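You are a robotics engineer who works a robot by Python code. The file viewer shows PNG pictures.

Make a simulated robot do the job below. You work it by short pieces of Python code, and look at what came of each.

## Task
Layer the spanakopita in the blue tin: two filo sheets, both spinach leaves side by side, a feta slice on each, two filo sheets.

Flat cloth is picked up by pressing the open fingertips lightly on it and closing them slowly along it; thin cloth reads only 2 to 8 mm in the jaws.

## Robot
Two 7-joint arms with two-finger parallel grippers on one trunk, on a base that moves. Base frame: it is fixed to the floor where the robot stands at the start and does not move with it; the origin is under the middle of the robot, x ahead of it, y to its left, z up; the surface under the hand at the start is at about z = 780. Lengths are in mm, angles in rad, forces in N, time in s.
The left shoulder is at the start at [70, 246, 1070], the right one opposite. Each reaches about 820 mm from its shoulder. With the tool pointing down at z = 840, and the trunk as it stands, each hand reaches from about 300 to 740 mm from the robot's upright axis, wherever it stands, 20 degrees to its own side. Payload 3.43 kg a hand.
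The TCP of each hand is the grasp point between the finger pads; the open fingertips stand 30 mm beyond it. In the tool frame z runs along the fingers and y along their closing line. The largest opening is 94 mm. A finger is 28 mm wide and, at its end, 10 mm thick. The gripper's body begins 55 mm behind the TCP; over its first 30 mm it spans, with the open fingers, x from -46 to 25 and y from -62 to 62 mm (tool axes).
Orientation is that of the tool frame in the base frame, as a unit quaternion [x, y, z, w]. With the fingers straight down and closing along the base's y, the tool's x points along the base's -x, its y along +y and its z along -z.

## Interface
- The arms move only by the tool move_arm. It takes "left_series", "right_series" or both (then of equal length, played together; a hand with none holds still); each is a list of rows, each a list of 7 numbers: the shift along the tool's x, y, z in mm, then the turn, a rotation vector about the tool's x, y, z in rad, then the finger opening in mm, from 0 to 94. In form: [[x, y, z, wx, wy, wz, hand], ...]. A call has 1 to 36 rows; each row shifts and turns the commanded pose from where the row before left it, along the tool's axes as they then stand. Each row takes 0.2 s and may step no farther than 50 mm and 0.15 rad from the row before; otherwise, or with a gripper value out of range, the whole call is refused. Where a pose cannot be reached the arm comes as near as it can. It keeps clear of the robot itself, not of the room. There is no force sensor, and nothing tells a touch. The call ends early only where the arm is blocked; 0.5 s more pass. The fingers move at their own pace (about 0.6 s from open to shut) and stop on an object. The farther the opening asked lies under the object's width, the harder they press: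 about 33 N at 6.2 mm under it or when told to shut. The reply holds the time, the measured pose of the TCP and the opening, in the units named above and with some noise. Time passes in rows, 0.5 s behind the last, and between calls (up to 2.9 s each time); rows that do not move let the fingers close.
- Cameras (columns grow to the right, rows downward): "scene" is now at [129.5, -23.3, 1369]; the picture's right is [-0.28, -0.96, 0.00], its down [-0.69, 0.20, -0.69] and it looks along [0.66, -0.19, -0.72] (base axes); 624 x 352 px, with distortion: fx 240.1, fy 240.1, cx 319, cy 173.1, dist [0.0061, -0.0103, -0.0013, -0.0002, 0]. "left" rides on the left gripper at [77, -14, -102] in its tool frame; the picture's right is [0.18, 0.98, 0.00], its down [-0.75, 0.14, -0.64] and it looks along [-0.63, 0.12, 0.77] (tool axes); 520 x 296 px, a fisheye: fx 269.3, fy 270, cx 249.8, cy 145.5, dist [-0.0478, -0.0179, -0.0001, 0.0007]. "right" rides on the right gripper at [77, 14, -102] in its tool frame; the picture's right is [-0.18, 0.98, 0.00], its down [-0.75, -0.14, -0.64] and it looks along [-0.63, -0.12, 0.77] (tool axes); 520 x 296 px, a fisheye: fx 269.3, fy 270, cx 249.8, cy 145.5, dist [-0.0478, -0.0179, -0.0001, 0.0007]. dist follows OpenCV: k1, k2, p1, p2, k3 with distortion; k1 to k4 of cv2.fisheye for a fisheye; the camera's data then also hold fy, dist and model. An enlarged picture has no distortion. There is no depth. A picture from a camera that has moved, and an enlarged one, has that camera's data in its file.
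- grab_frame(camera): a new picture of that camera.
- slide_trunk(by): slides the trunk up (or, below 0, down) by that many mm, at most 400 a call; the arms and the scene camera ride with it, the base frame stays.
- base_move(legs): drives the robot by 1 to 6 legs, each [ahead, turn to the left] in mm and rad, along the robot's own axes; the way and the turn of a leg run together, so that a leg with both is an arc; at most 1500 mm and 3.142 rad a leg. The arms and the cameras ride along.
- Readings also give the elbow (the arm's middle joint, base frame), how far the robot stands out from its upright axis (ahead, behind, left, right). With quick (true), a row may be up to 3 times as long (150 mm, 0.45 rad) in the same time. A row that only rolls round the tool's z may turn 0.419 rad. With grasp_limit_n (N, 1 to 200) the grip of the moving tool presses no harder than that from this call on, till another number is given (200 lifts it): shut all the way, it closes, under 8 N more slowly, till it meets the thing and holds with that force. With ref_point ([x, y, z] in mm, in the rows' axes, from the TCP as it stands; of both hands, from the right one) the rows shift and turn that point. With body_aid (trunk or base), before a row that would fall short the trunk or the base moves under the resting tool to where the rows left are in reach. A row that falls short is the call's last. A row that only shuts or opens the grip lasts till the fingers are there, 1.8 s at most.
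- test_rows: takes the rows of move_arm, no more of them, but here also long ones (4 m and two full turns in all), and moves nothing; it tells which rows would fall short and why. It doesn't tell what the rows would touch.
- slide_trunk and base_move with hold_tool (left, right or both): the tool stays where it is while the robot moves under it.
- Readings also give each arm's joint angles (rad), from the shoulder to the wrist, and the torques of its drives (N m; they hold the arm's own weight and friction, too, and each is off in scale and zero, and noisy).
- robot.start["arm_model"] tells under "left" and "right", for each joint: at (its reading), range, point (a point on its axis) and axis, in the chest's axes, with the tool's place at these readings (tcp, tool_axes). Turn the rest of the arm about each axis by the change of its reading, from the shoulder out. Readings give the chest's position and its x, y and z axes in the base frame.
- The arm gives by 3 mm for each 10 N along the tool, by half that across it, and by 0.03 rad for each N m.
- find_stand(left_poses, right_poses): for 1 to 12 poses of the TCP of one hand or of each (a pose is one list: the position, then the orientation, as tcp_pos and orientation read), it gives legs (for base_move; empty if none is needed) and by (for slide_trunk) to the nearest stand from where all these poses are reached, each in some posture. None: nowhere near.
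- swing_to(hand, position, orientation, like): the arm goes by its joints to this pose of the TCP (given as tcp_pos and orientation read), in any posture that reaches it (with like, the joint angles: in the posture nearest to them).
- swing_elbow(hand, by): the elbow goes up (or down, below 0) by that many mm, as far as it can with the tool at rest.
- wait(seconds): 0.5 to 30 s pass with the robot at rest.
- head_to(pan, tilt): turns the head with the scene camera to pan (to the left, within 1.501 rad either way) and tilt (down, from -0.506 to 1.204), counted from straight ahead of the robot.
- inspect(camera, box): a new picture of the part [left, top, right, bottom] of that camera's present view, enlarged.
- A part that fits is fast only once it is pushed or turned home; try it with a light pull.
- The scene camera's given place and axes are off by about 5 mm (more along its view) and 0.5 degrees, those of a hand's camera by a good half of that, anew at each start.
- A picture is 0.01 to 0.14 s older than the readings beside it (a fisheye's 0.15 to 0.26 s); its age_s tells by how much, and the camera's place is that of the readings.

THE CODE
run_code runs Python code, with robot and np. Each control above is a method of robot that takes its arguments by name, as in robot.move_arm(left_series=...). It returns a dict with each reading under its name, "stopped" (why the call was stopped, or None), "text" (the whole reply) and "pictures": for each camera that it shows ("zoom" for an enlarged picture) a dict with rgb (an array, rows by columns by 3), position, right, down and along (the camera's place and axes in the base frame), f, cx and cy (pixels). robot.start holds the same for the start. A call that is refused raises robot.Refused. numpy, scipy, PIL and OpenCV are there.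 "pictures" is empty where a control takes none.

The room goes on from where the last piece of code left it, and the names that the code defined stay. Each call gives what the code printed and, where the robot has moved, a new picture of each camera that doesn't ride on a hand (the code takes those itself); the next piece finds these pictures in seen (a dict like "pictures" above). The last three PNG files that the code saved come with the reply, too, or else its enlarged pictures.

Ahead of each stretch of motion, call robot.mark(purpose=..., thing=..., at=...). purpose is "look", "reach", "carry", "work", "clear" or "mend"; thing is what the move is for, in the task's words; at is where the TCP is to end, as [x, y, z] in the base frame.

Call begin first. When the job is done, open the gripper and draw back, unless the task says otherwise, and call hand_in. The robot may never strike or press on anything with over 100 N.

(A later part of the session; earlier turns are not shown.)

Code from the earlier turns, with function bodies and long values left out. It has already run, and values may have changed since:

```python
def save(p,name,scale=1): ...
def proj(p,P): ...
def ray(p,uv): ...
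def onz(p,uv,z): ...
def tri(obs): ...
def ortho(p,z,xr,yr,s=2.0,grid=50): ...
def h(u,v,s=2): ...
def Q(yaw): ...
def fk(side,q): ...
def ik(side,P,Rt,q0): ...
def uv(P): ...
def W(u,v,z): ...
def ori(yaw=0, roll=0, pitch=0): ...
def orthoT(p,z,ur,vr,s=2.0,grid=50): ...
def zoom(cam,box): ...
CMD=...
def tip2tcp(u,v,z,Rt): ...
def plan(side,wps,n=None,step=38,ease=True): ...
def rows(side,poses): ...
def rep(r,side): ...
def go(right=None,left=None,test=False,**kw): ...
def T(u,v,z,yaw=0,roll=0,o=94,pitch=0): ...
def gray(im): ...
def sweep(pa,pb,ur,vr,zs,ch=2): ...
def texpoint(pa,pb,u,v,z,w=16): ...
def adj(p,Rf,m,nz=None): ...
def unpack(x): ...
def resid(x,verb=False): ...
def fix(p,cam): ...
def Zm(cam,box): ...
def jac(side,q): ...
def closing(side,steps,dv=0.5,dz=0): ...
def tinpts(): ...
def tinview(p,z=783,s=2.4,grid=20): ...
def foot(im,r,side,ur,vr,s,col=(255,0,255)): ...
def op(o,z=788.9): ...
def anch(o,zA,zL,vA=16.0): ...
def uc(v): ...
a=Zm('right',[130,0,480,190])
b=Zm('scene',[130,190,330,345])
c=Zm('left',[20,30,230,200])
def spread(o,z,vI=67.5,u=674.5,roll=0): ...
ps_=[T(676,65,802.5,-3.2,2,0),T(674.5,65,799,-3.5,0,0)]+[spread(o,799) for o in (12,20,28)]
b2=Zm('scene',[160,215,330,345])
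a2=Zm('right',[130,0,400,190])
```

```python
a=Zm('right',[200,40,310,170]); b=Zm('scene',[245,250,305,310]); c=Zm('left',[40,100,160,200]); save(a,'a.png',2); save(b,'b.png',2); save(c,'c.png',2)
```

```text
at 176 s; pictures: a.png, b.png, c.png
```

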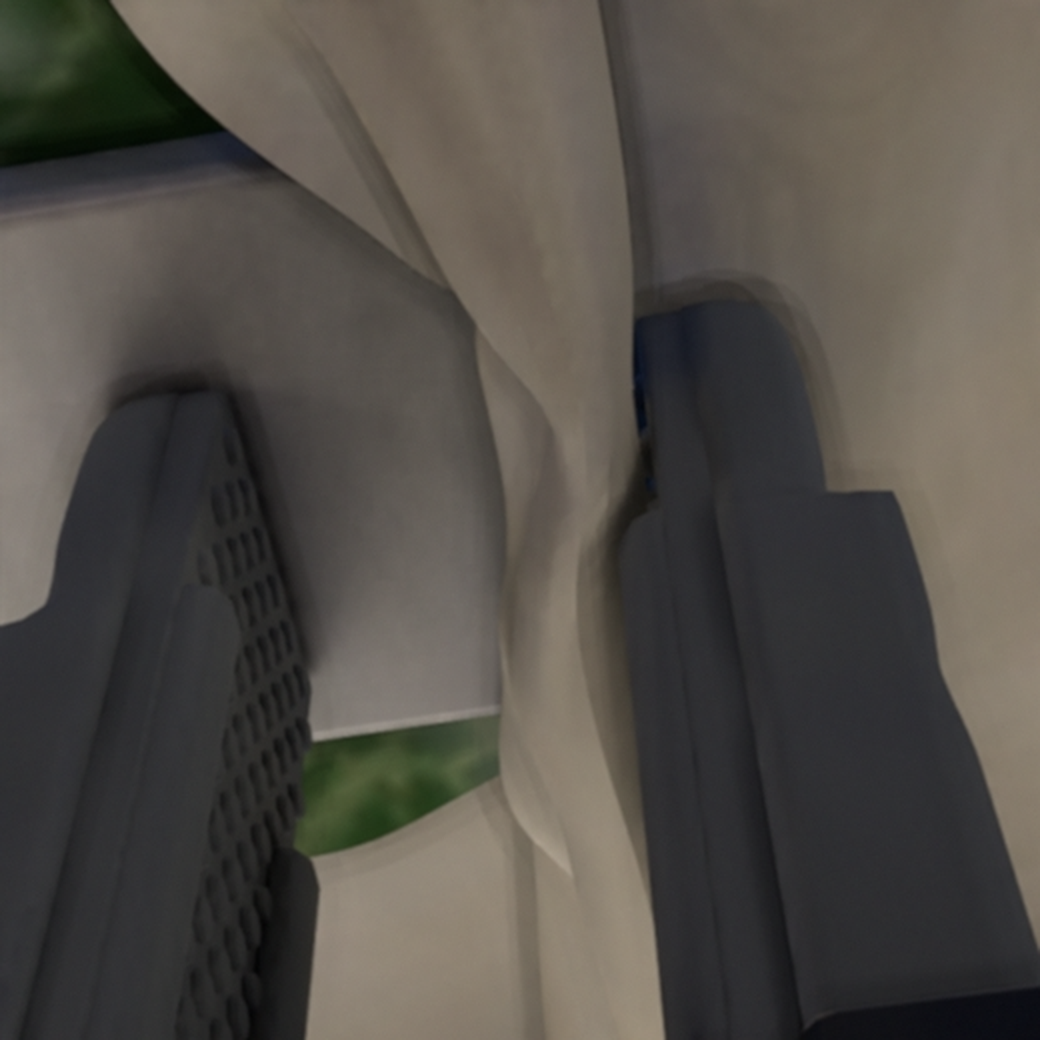

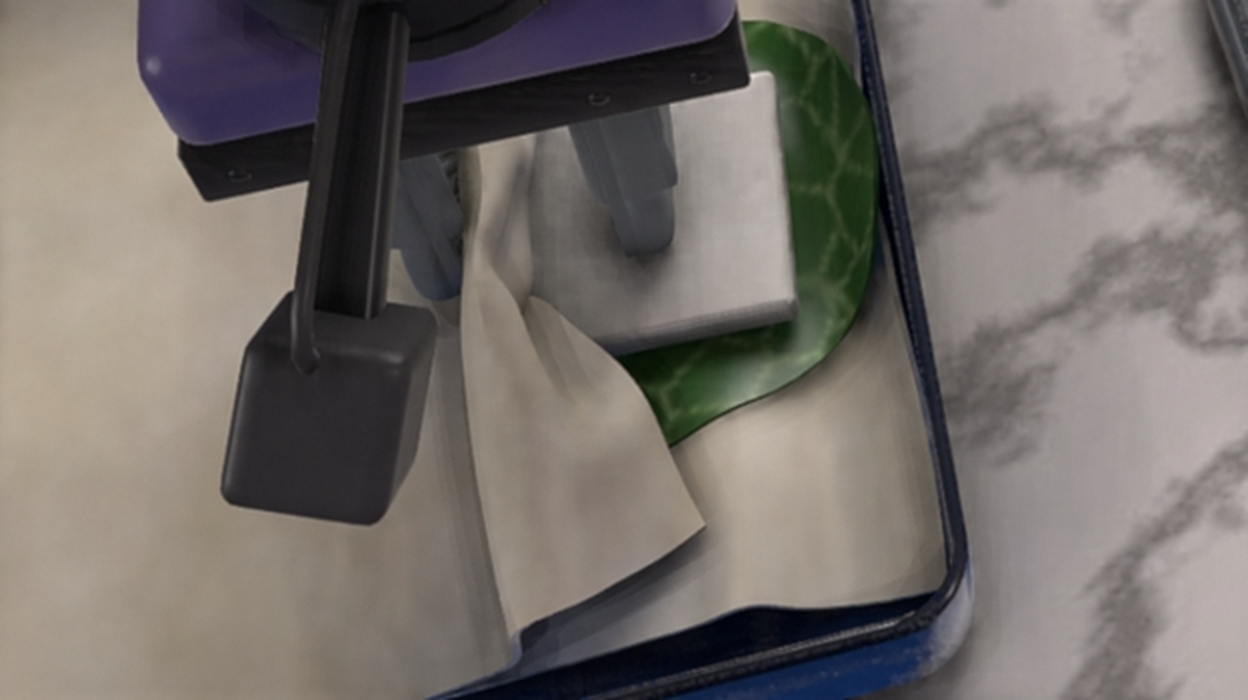

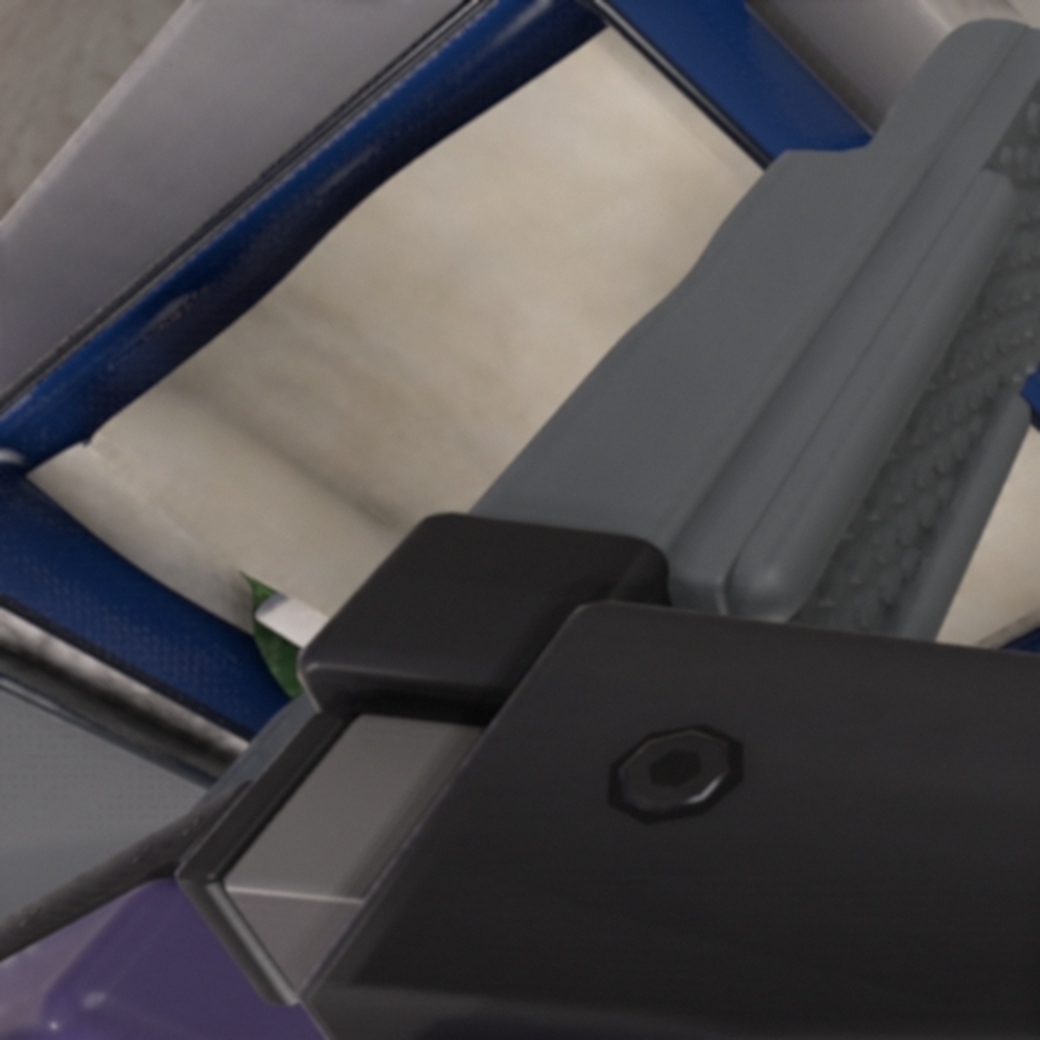

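```python
robot.mark(purpose='mend',thing='third filo sheet',at=T(674,54,830)[0].round().tolist())
ps_=[spread(22,799),spread(22,806),spread(22,820),spread(26,834,69.5)]
r=go(ps_)
b2=Zm('scene',[215,220,325,320]); a2=Zm('right',[130,0,400,190])
save(a2,'a.png',2); save(b2,'b.png',2)
```

```text
right tip [675.5  55.3 834. ] cmd tip [673.9  56.5 834. ] rot err(mrad) [ 2.1 -1.9 -2.4] open 25.7
   q [2.393, -0.063, 0.82, 1.864, -0.452, -0.942, 1.531] tau [13.16, 3.76, 4.1, -4.71, 0.22, -0.25, 0.02] chest z 1071.1
t 177.6 stopped None
at 178 s; pictures: scene, a.png, b.png
```

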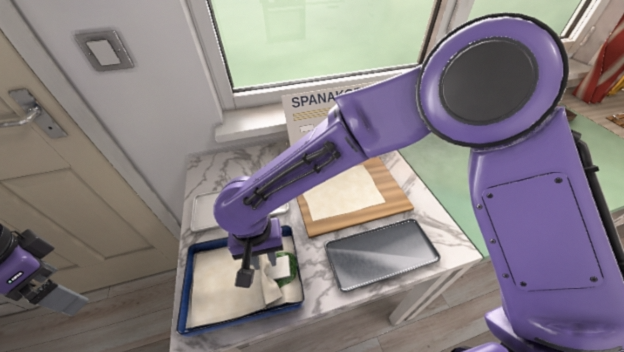

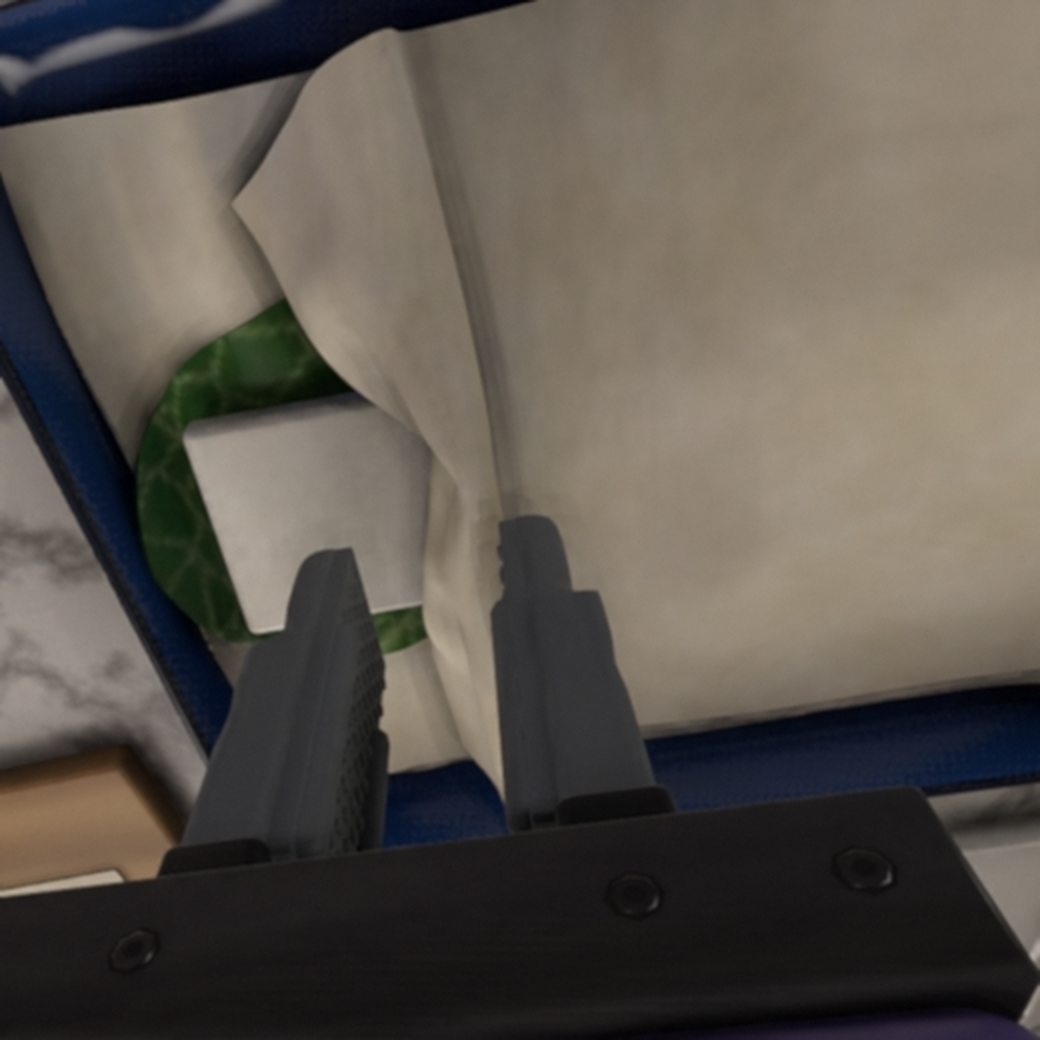

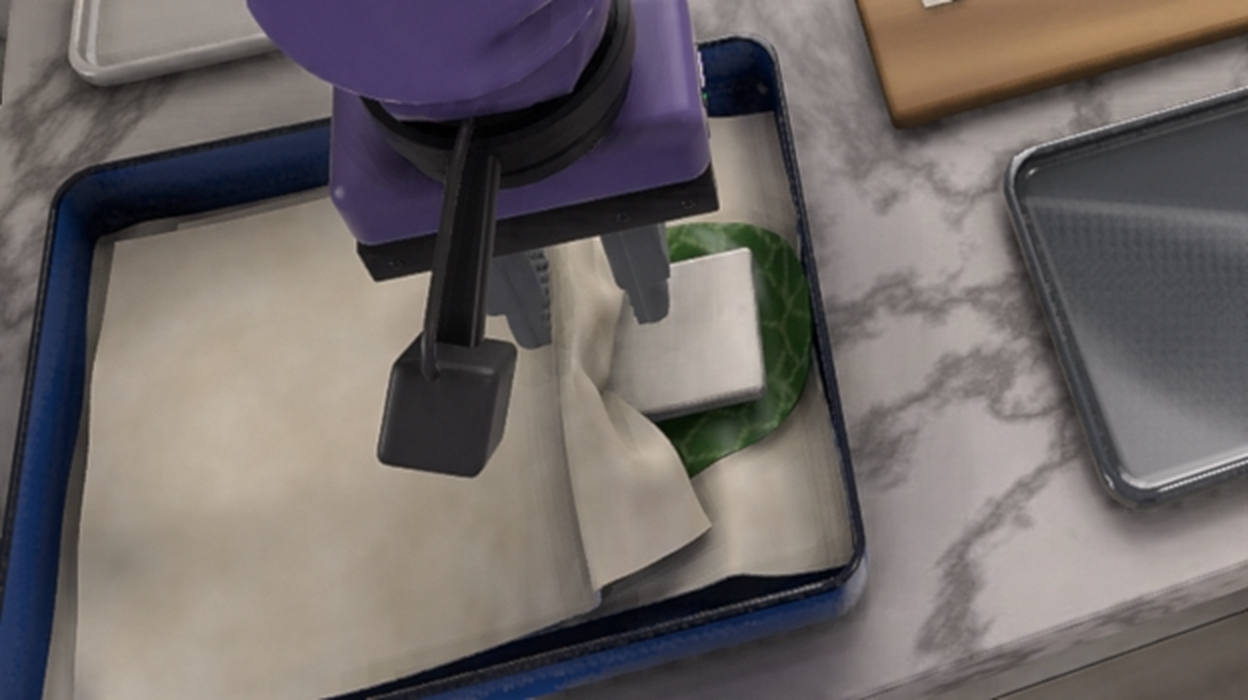

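```python
for k,o in {'near crest':[(a2,h(392,30)),(b2,h(597,590))],'near corner':[(a2,h(232,203)),(b2,h(711,527))],'kink':[(a2,h(462,487)),(b2,h(575,362))],'edge bulge':[(a2,h(325,357)),(b2,h(668,436))],'feta NR':[(a2,h(183,437)),(b2,h(764,390))],'feta FR':[(a2,h(252,633)),(b2,h(749,249))]}.items():
    X,e=tri(o); print(k,uv(X),e)
a=Zm('right',[205,70,295,180]); save(a,'a.png',2)
ur,vr=(580,790),(-20,130)
save(np.hstack([foot(orthoT(p,z,ur,vr,2.7,10),r,'right',ur,vr,2.7) for p,z in ((a2,800),(a2,818),(b2,810))]),'b.png',1)
c=Zm('left',[100,120,200,200]); save(c,'c.png',2)
```

```text
near crest [593.5  70.3 811. ] [array([ 4.4, -4.9]), array([ 2.4, -2.1])]
near corner [607.5  35.1 795.6] [array([ 2.3, -6.9]), array([ 1.8, -3.8])]
kink [649.3  65.6 845.1] [array([-0.4, -3.6]), array([-0.2, -2. ])]
edge bulge [634.4  43.8 806. ] [array([ 0.8, -3.9]), array([ 0.6, -2.3])]
feta NR [640.6  11.3 806.7] [array([-0.4, -5.7]), array([ 0.1, -3.6])]
feta FR [686.2   7.3 811. ] [array([-0.9, -1.9]), array([-0.6, -1.4])]
at 178 s; pictures: a.png, b.png, c.png
```

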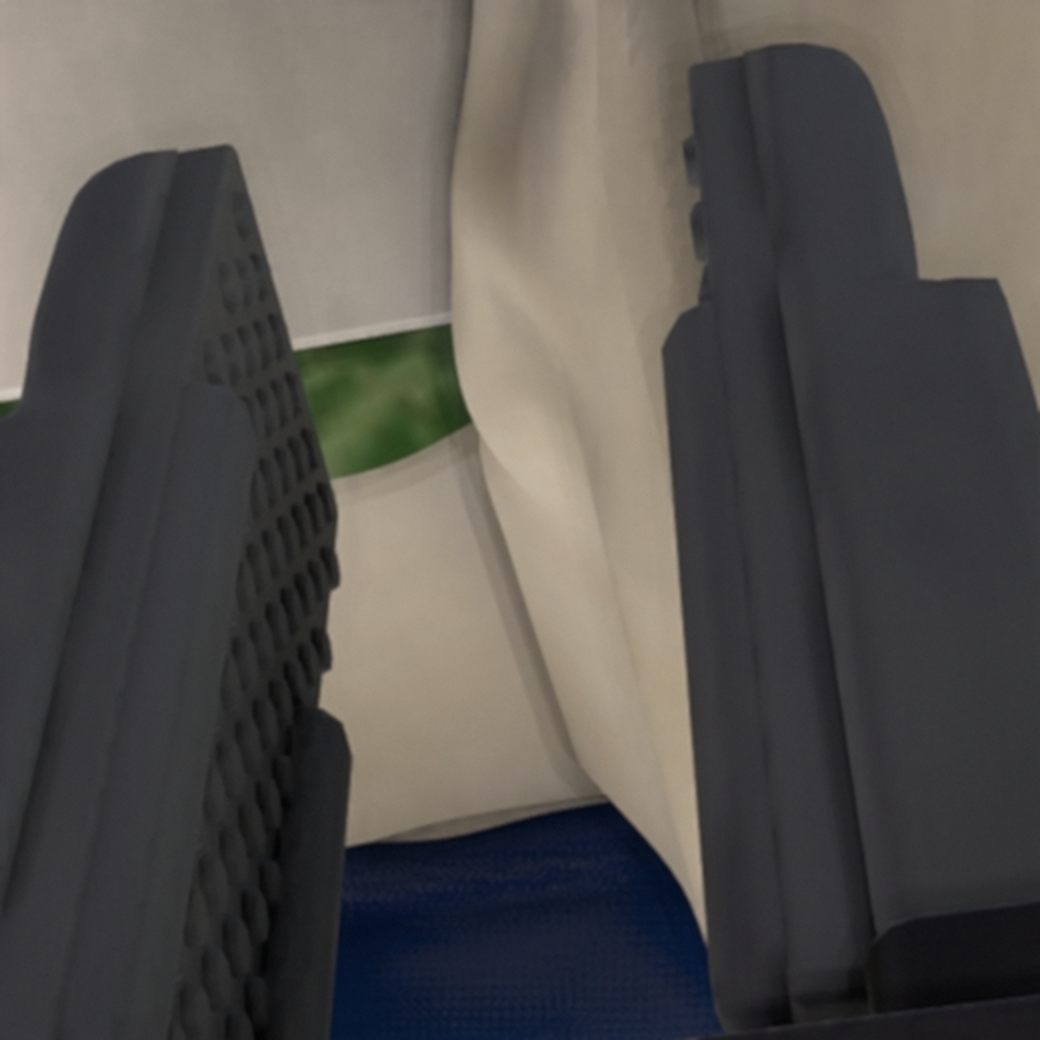

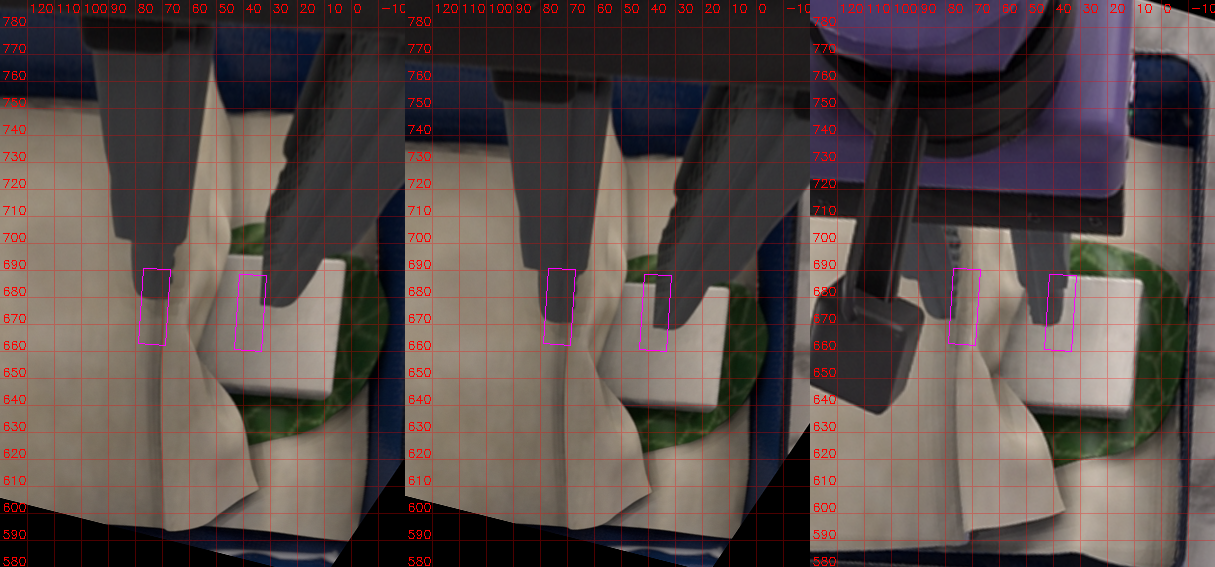

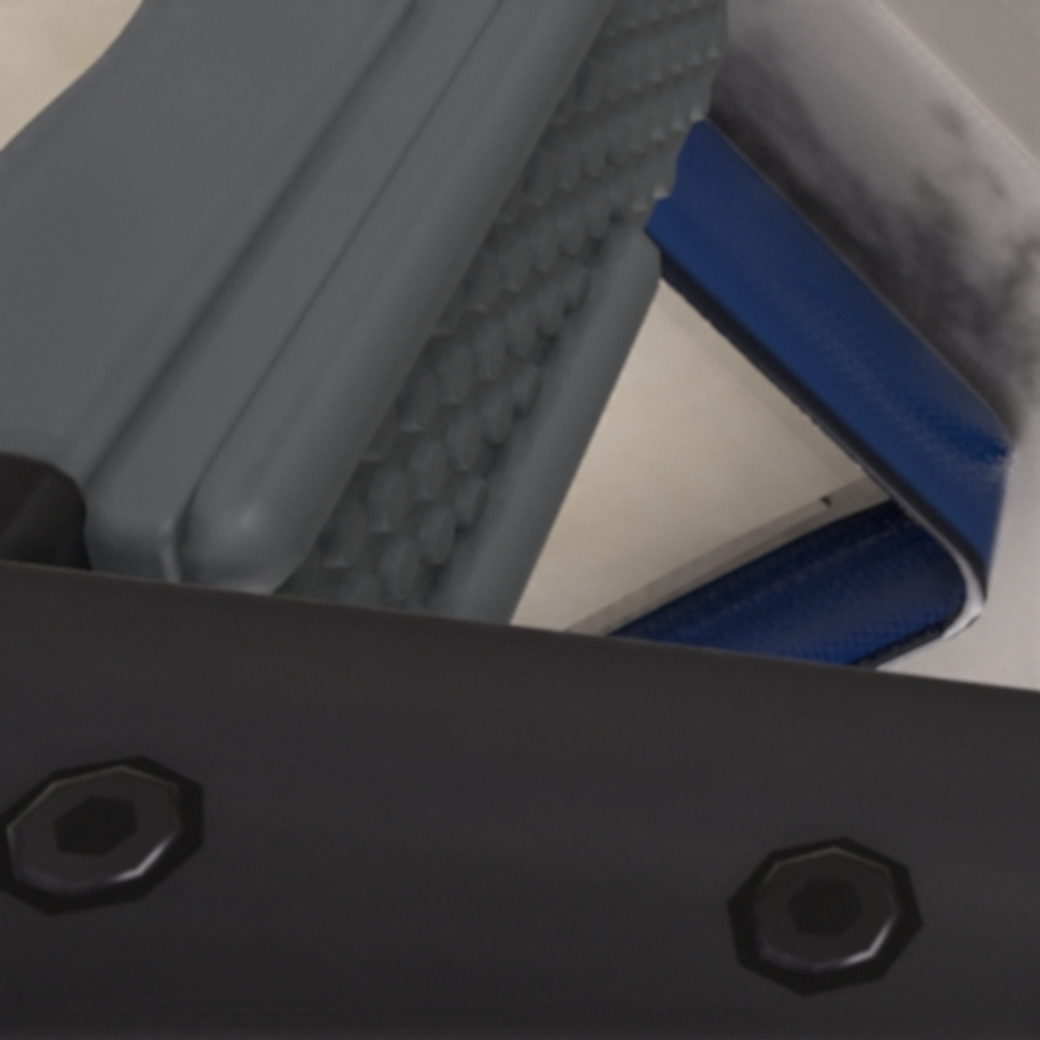

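```python
import inspect as _i
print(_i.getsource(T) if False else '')
p1=Zm('scene',[160,215,330,345]); save(p1,'a.png',2)
p2=Zm('left',[20,30,230,200]); save(p2,'b.png',2)
p3=Zm('right',[130,0,400,190]); save(p3,'c.png',2)
print(CMD['right'][0], uv(CMD['right'][0]))
```

```text
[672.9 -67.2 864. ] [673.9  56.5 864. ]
at 178 s; pictures: a.png, b.png, c.png
```

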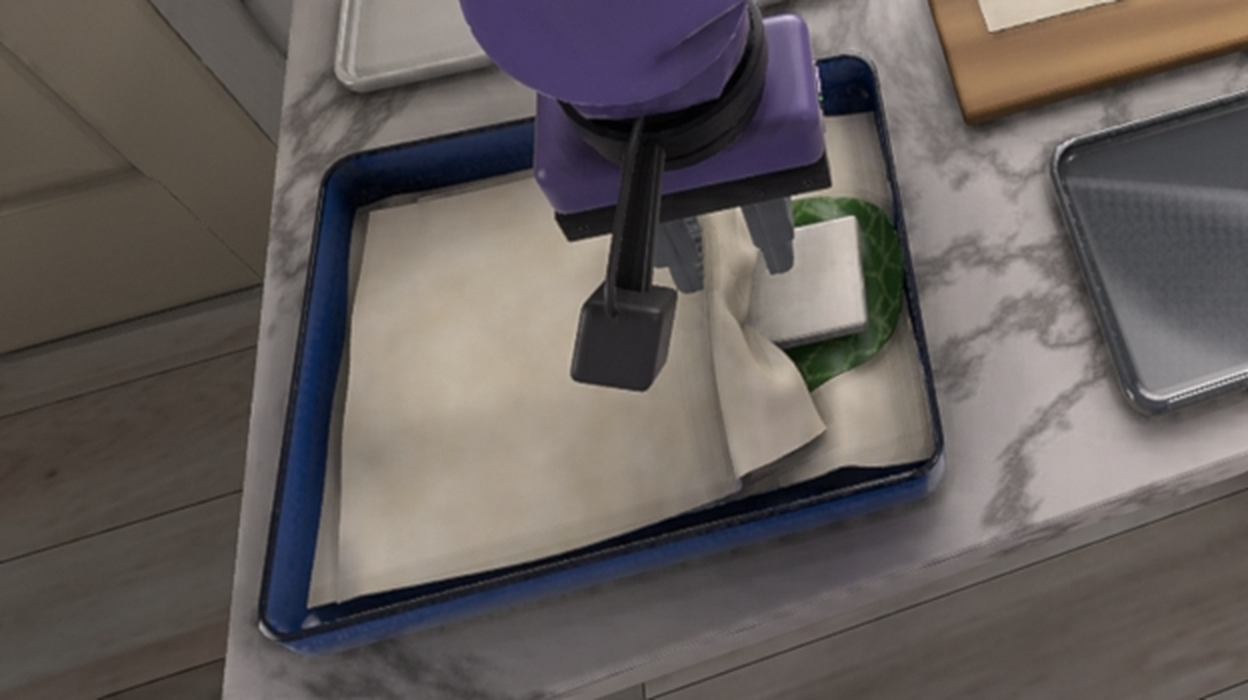

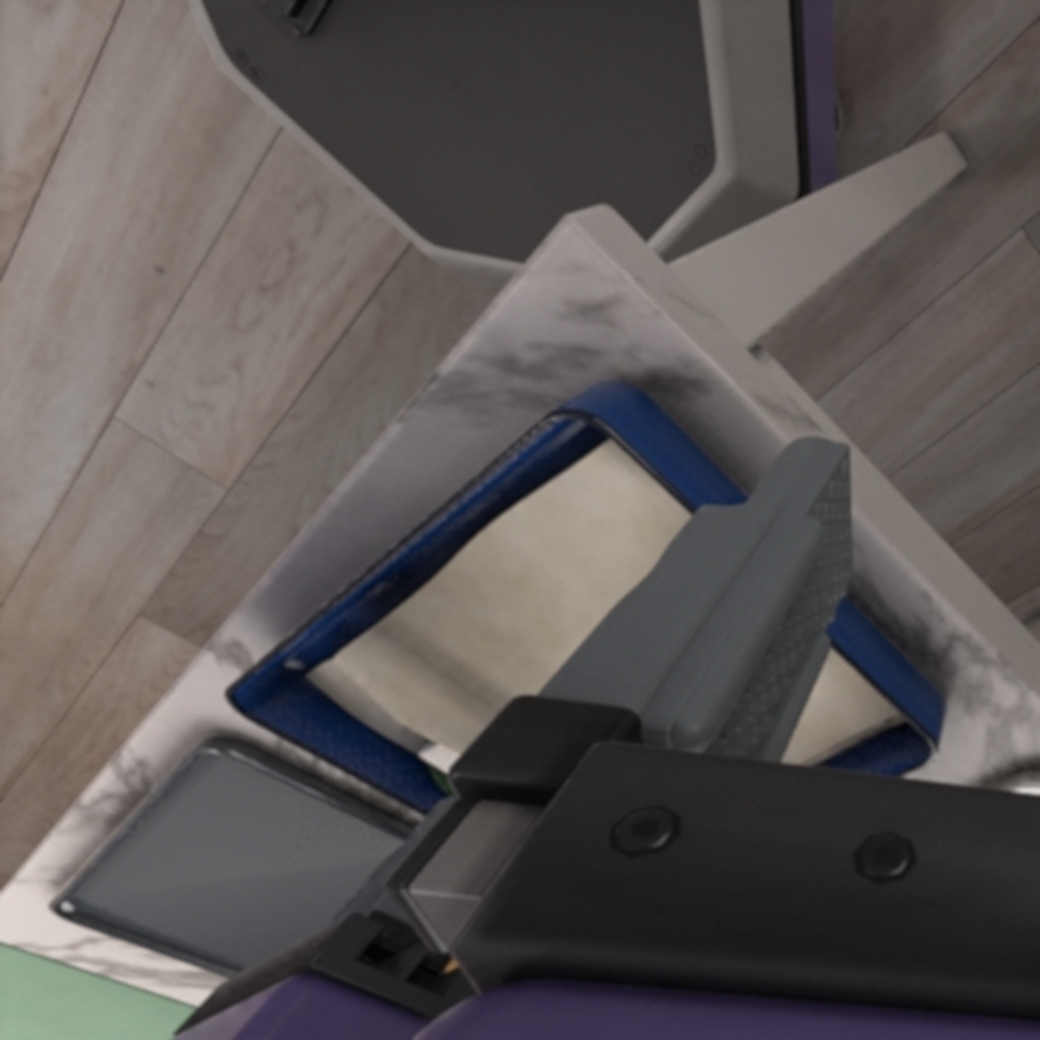

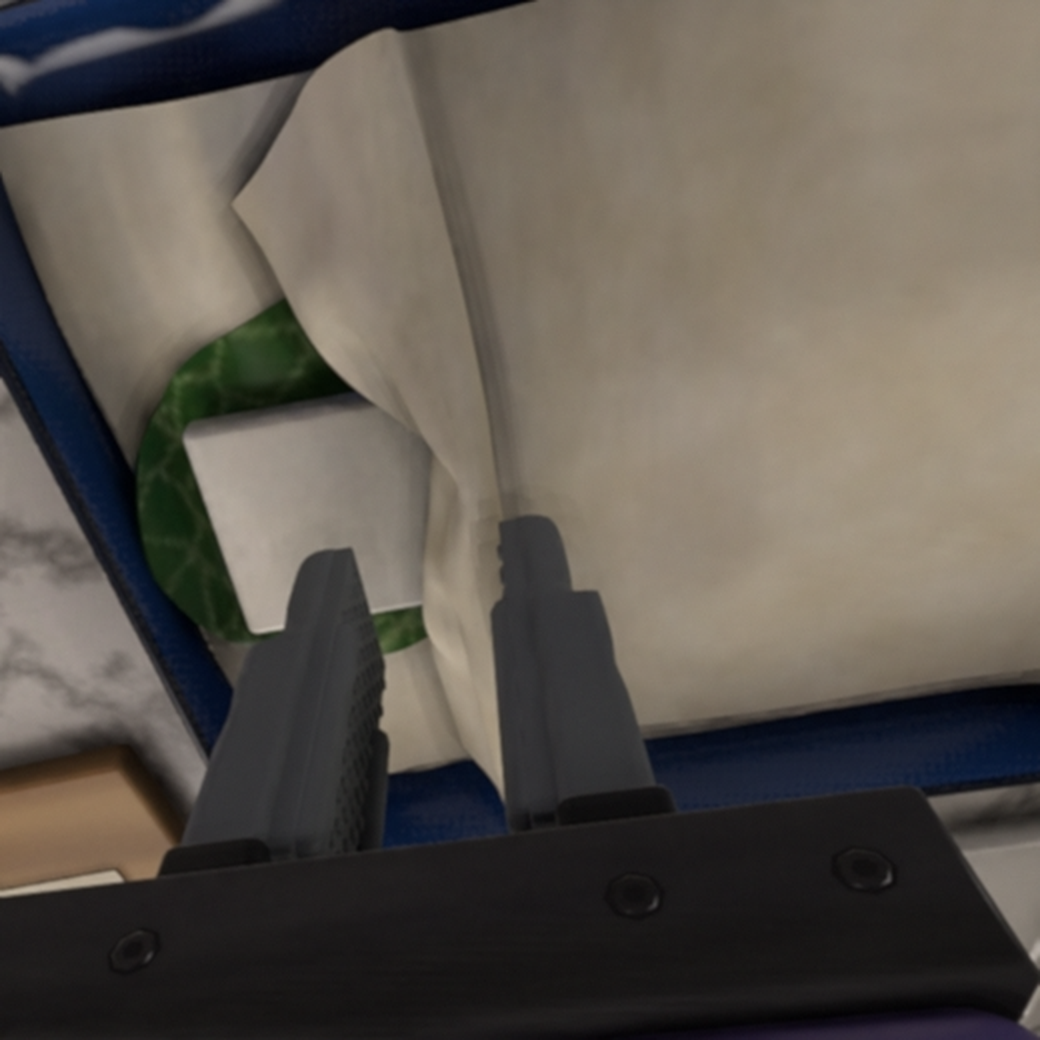

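```python
robot.mark(purpose='mend',thing='third filo sheet (folded hem)',at=[float(x) for x in T(674,63,811,yaw=-3.5)[0]])
s=plan('right',[T(674,62,824,yaw=-3.5,o=28),T(674,63,811,yaw=-3.5,o=26)],n=3)
print(np.round(s,2))
r=go(right=s)
p1=Zm('scene',[160,215,330,345]); save(p1,'a.png',2)
p3=Zm('right',[130,0,400,190]); save(p3,'c.png',2)
```

```text
Traceback (most recent call last):
  File "code84", line 3, in <module>
    print(np.round(s,2))
          ~~~~~~~~^^^^^
ValueError: setting an array element with a sequence. The requested array has an inhomogeneous shape after 2 dimensions. The detected shape was (3, 3) + inhomogeneous part.
at 178 s; pictures: none, as the robot has not moved
```

```python
for x in s: print(np.round(uv(x[0]),1),x[2])
r=go(right=s)
p1=Zm('scene',[160,215,330,345]); save(p1,'a.png',2)
p3=Zm('right',[130,0,400,190]); save(p3,'c.png',2)
```

```text
[674.   60.9 857.6] 26
[674.   62.6 848.6] 26
[674.  63. 841.] 25.999999999999996
right tip [675.9  63.3 809.4] cmd tip [674.  63. 811.] rot err(mrad) [ 0.1 -2.  -2.4] open 25.7
   q [2.347, -0.119, 0.796, 1.834, -0.476, -0.892, 1.531] tau [13.66, 4.07, 3.75, -4.37, 0.1, -0.07, 0.03] chest z 1071.1
t 178.7 stopped None
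at 179 s; pictures: scene, a.png, c.png
```

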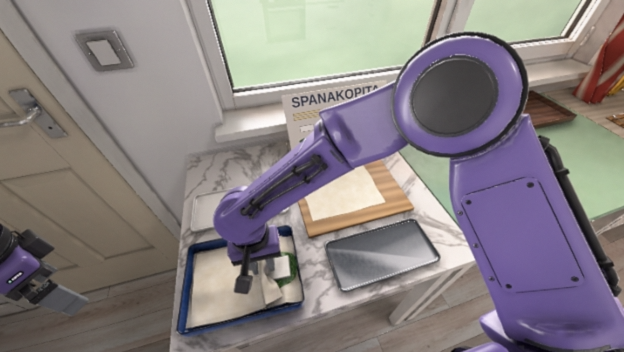

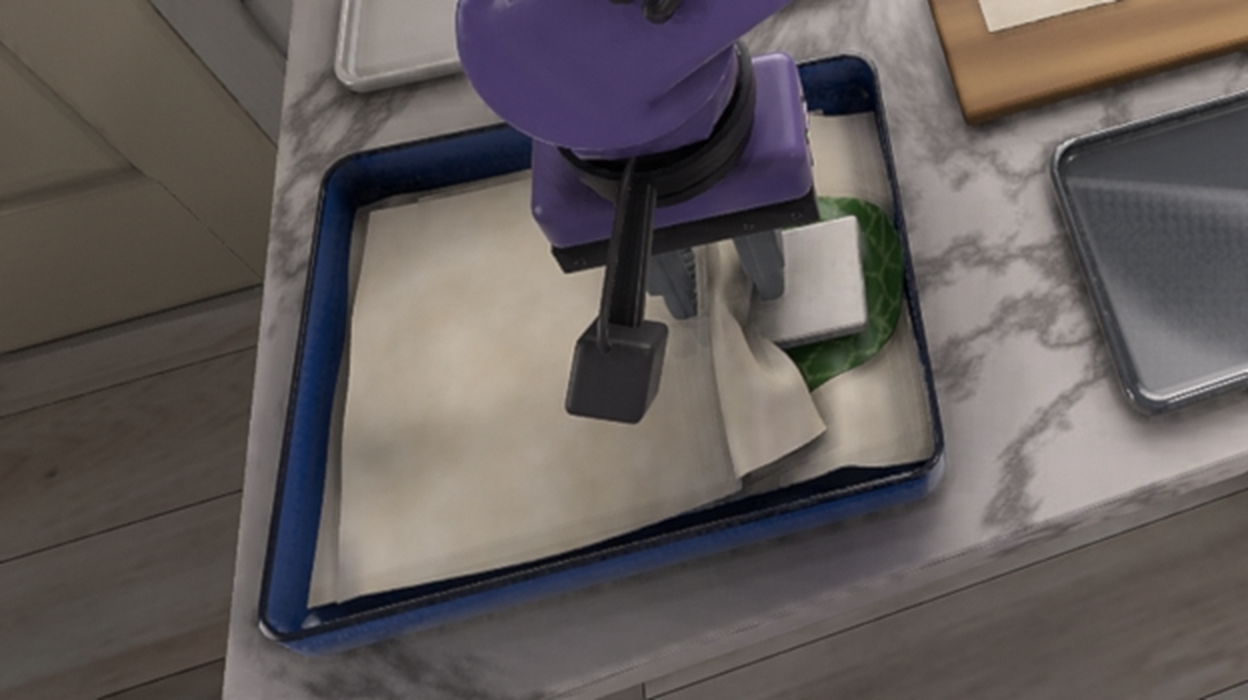

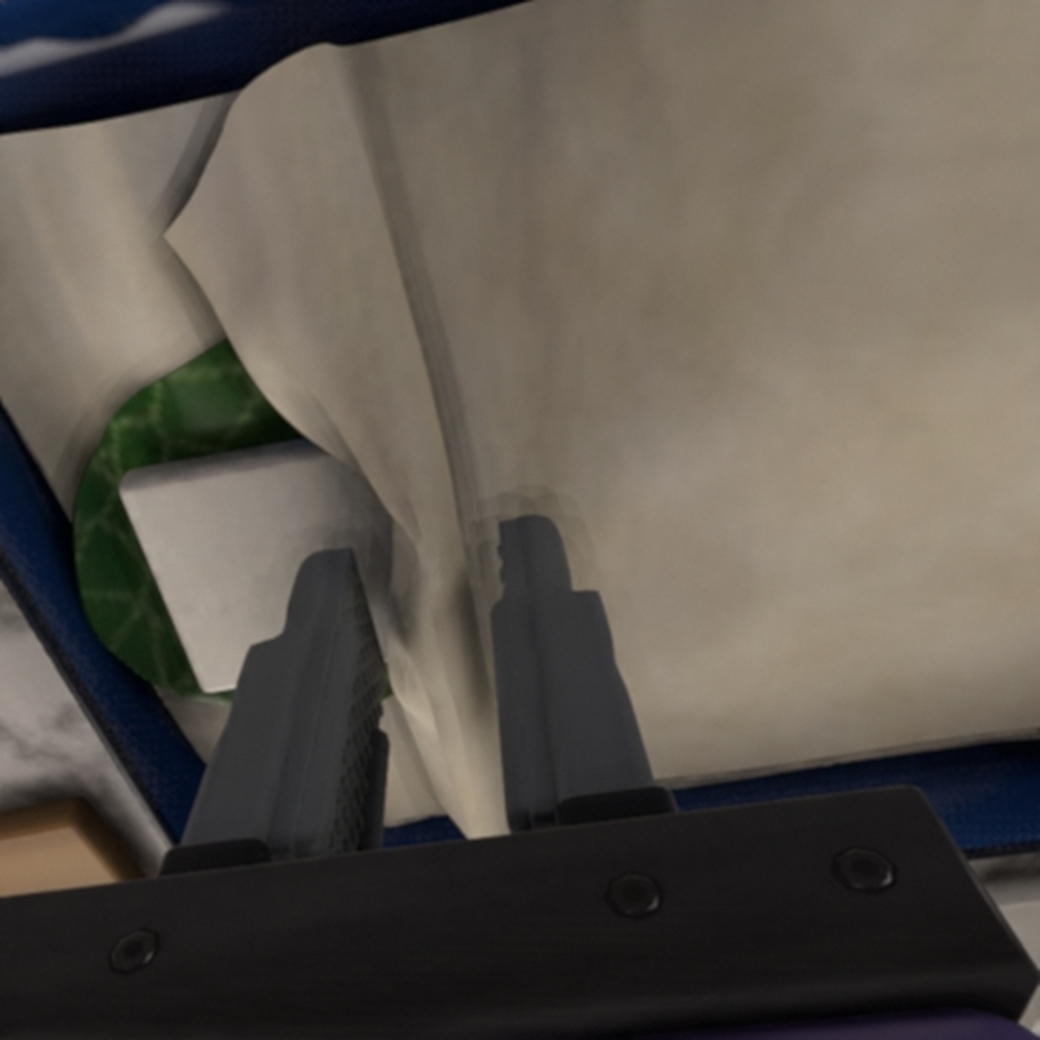

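```python
s=[T(674,64.5,811,yaw=-3.5,o=14),T(674,65.5,811,yaw=-3.5,o=0),T(674,65.5,811,yaw=-3.5,o=0),T(674,65.5,811,yaw=-3.5,o=0)]
s+=[T(674,65.5,817,yaw=-3.5,o=0,roll=-2),T(674,65,826,yaw=-3.5,o=0,roll=-6),T(674,64,834,yaw=-3.5,o=0,roll=-11),T(674,63,839,yaw=-3.5,o=0,roll=-15)]
t=go(right=s,test=True); print(t['text'][:200])
r=go(right=s)
p1=Zm('scene',[160,215,330,345]); save(p1,'a.png',2)
p3=Zm('right',[130,0,400,190]); save(p3,'c.png',2)
```

```text
every row is in reach
every row is in reach
right tip [676.3  63.3 838.4] cmd tip [674.  63. 839.] rot err(mrad) [ 1.3 -3.8  0.1] open 3.4
   q [2.365, -0.264, 0.845, 1.648, -0.29, -1.299, 1.662] tau [14.35, 5.74, 3.28, -5.26, 0.1, -0.52, 0.05] chest z 1070.6
t 180.6 stopped None
at 181 s; pictures: scene, a.png, c.png
```

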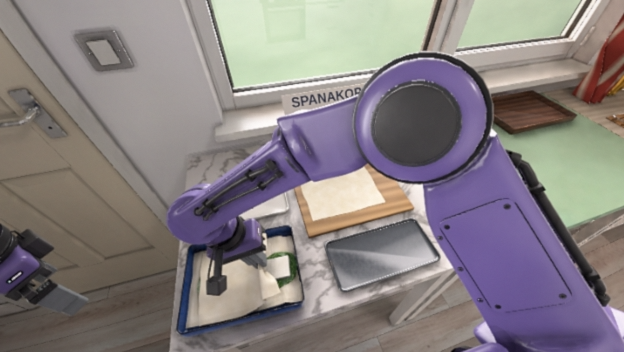

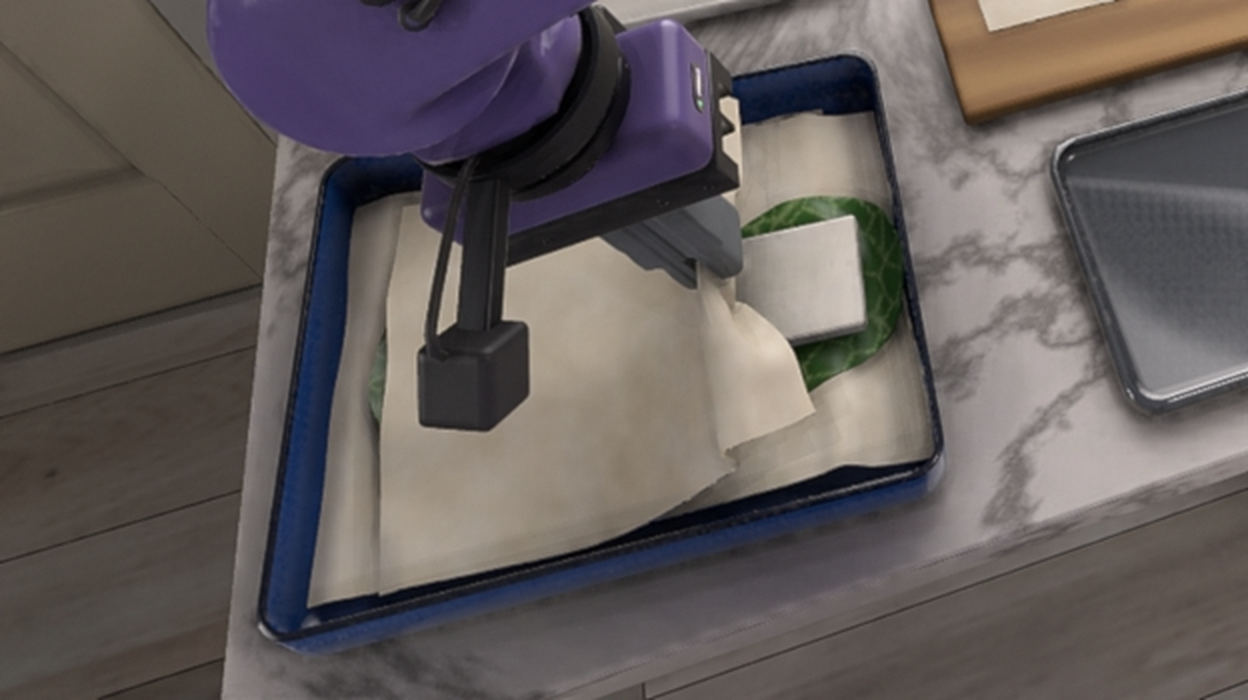

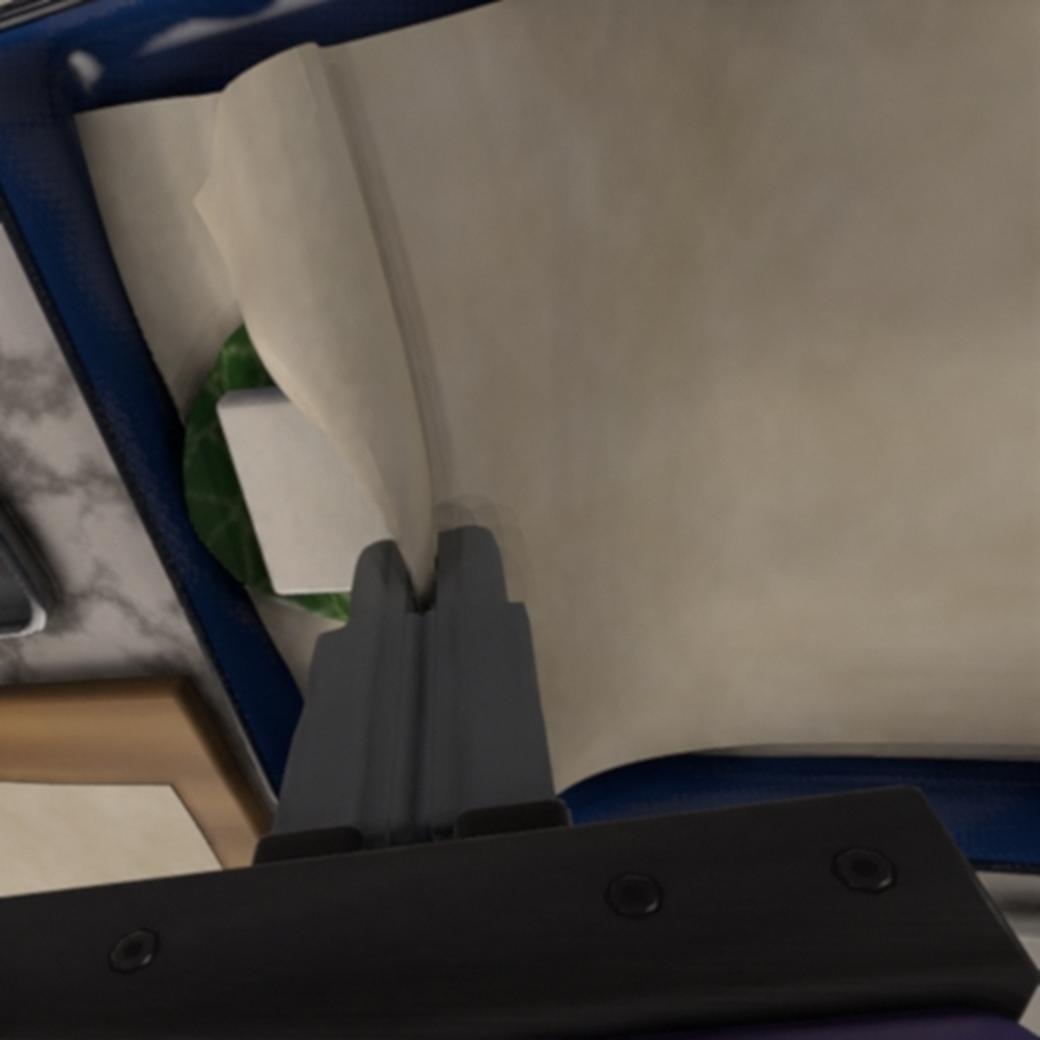

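```python
p4=Zm('scene',[235,230,295,310]); save(p4,'a.png',2)
p2=Zm('left',[20,100,230,260]); save(p2,'b.png',2)
p5=Zm('right',[160,0,280,130]); save(p5,'c.png',2)
```

```text
at 181 s; pictures: a.png, b.png, c.png
```

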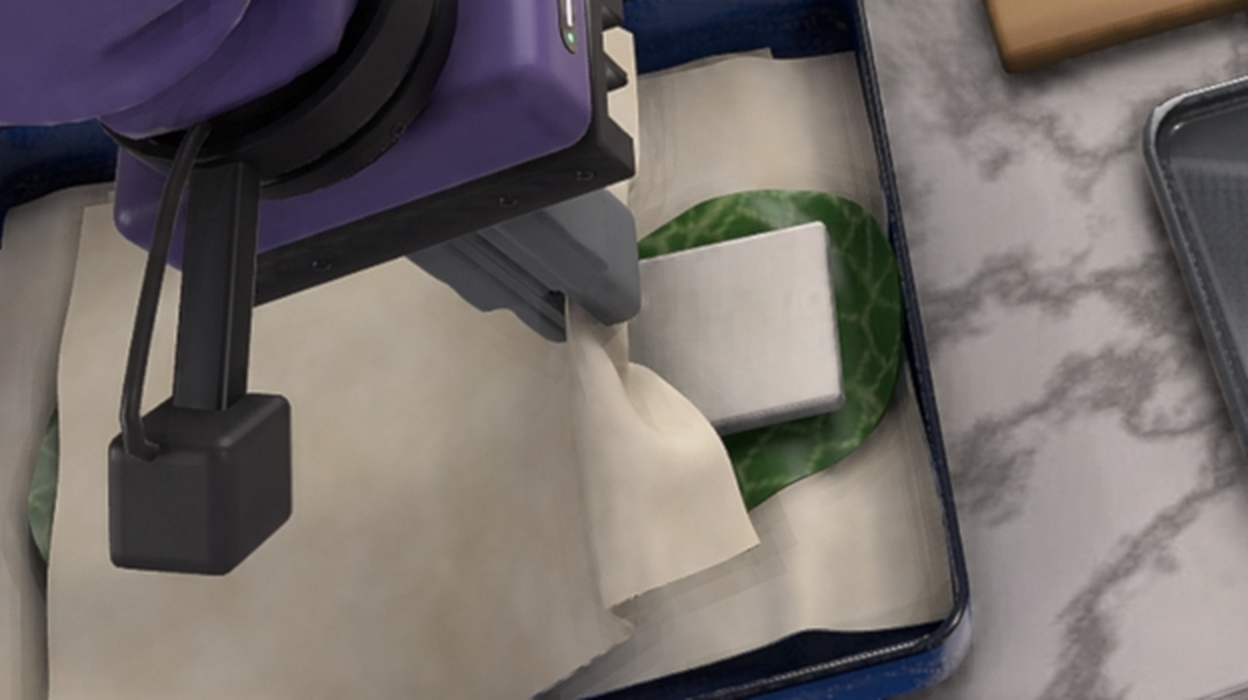

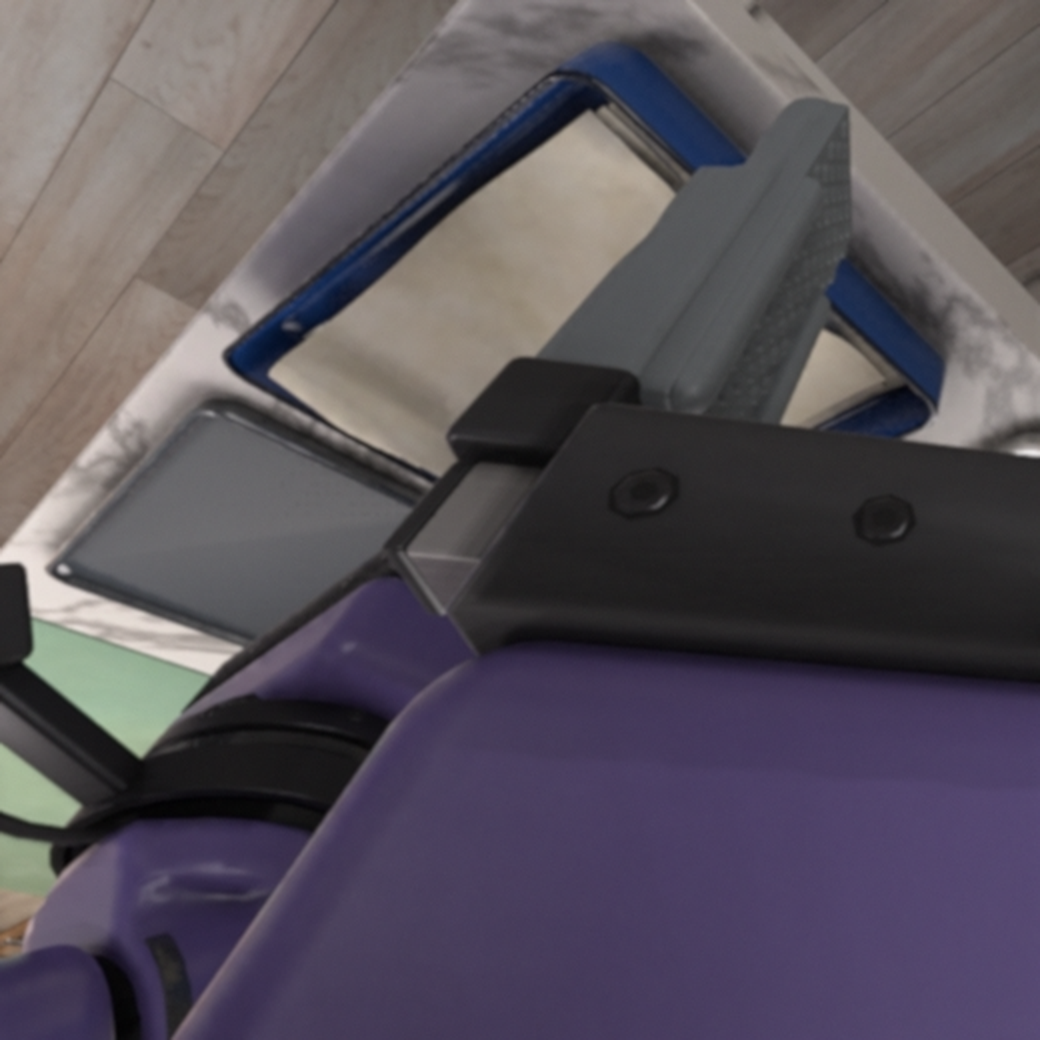

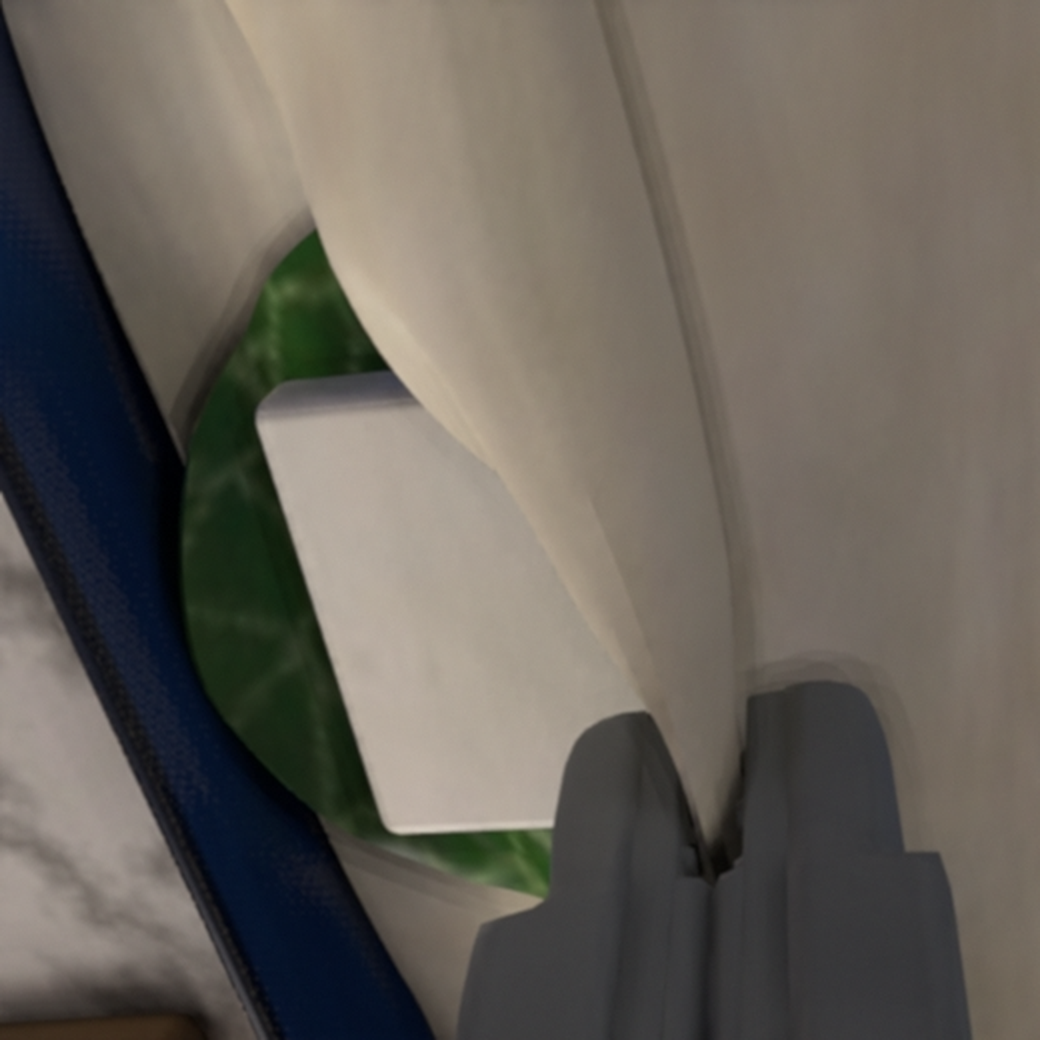

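```python
am=robot.start['arm_model']['right']
print([j['range'] for j in am['joints']] if 'joints' in am else am.keys())
for rl in (-30,-40,-50,-60):
    s=plan('right',[T(674,45,835,yaw=-3.5,roll=rl,o=0)],n=8)
    t=go(right=s,test=True)
```

```text
dict_keys(['at', 'range', 'point', 'axis', 'slides', 'tcp', 'tool_axes'])
every row is in reach
every row is in reach
every row is in reach
right hand would fall short: row 7, 8 (row 7: joint 2 at its end (1 is at the shoulder); short by 3.0 mm and 0.105 rad; no clear posture reaches the last pose from here; it does with the tool turned by [0.262, -0.07, 0.0] rad about the base axes; with body_aid the robot looks for a place from which the rows are in reach)
at 181 s; pictures: scene
```

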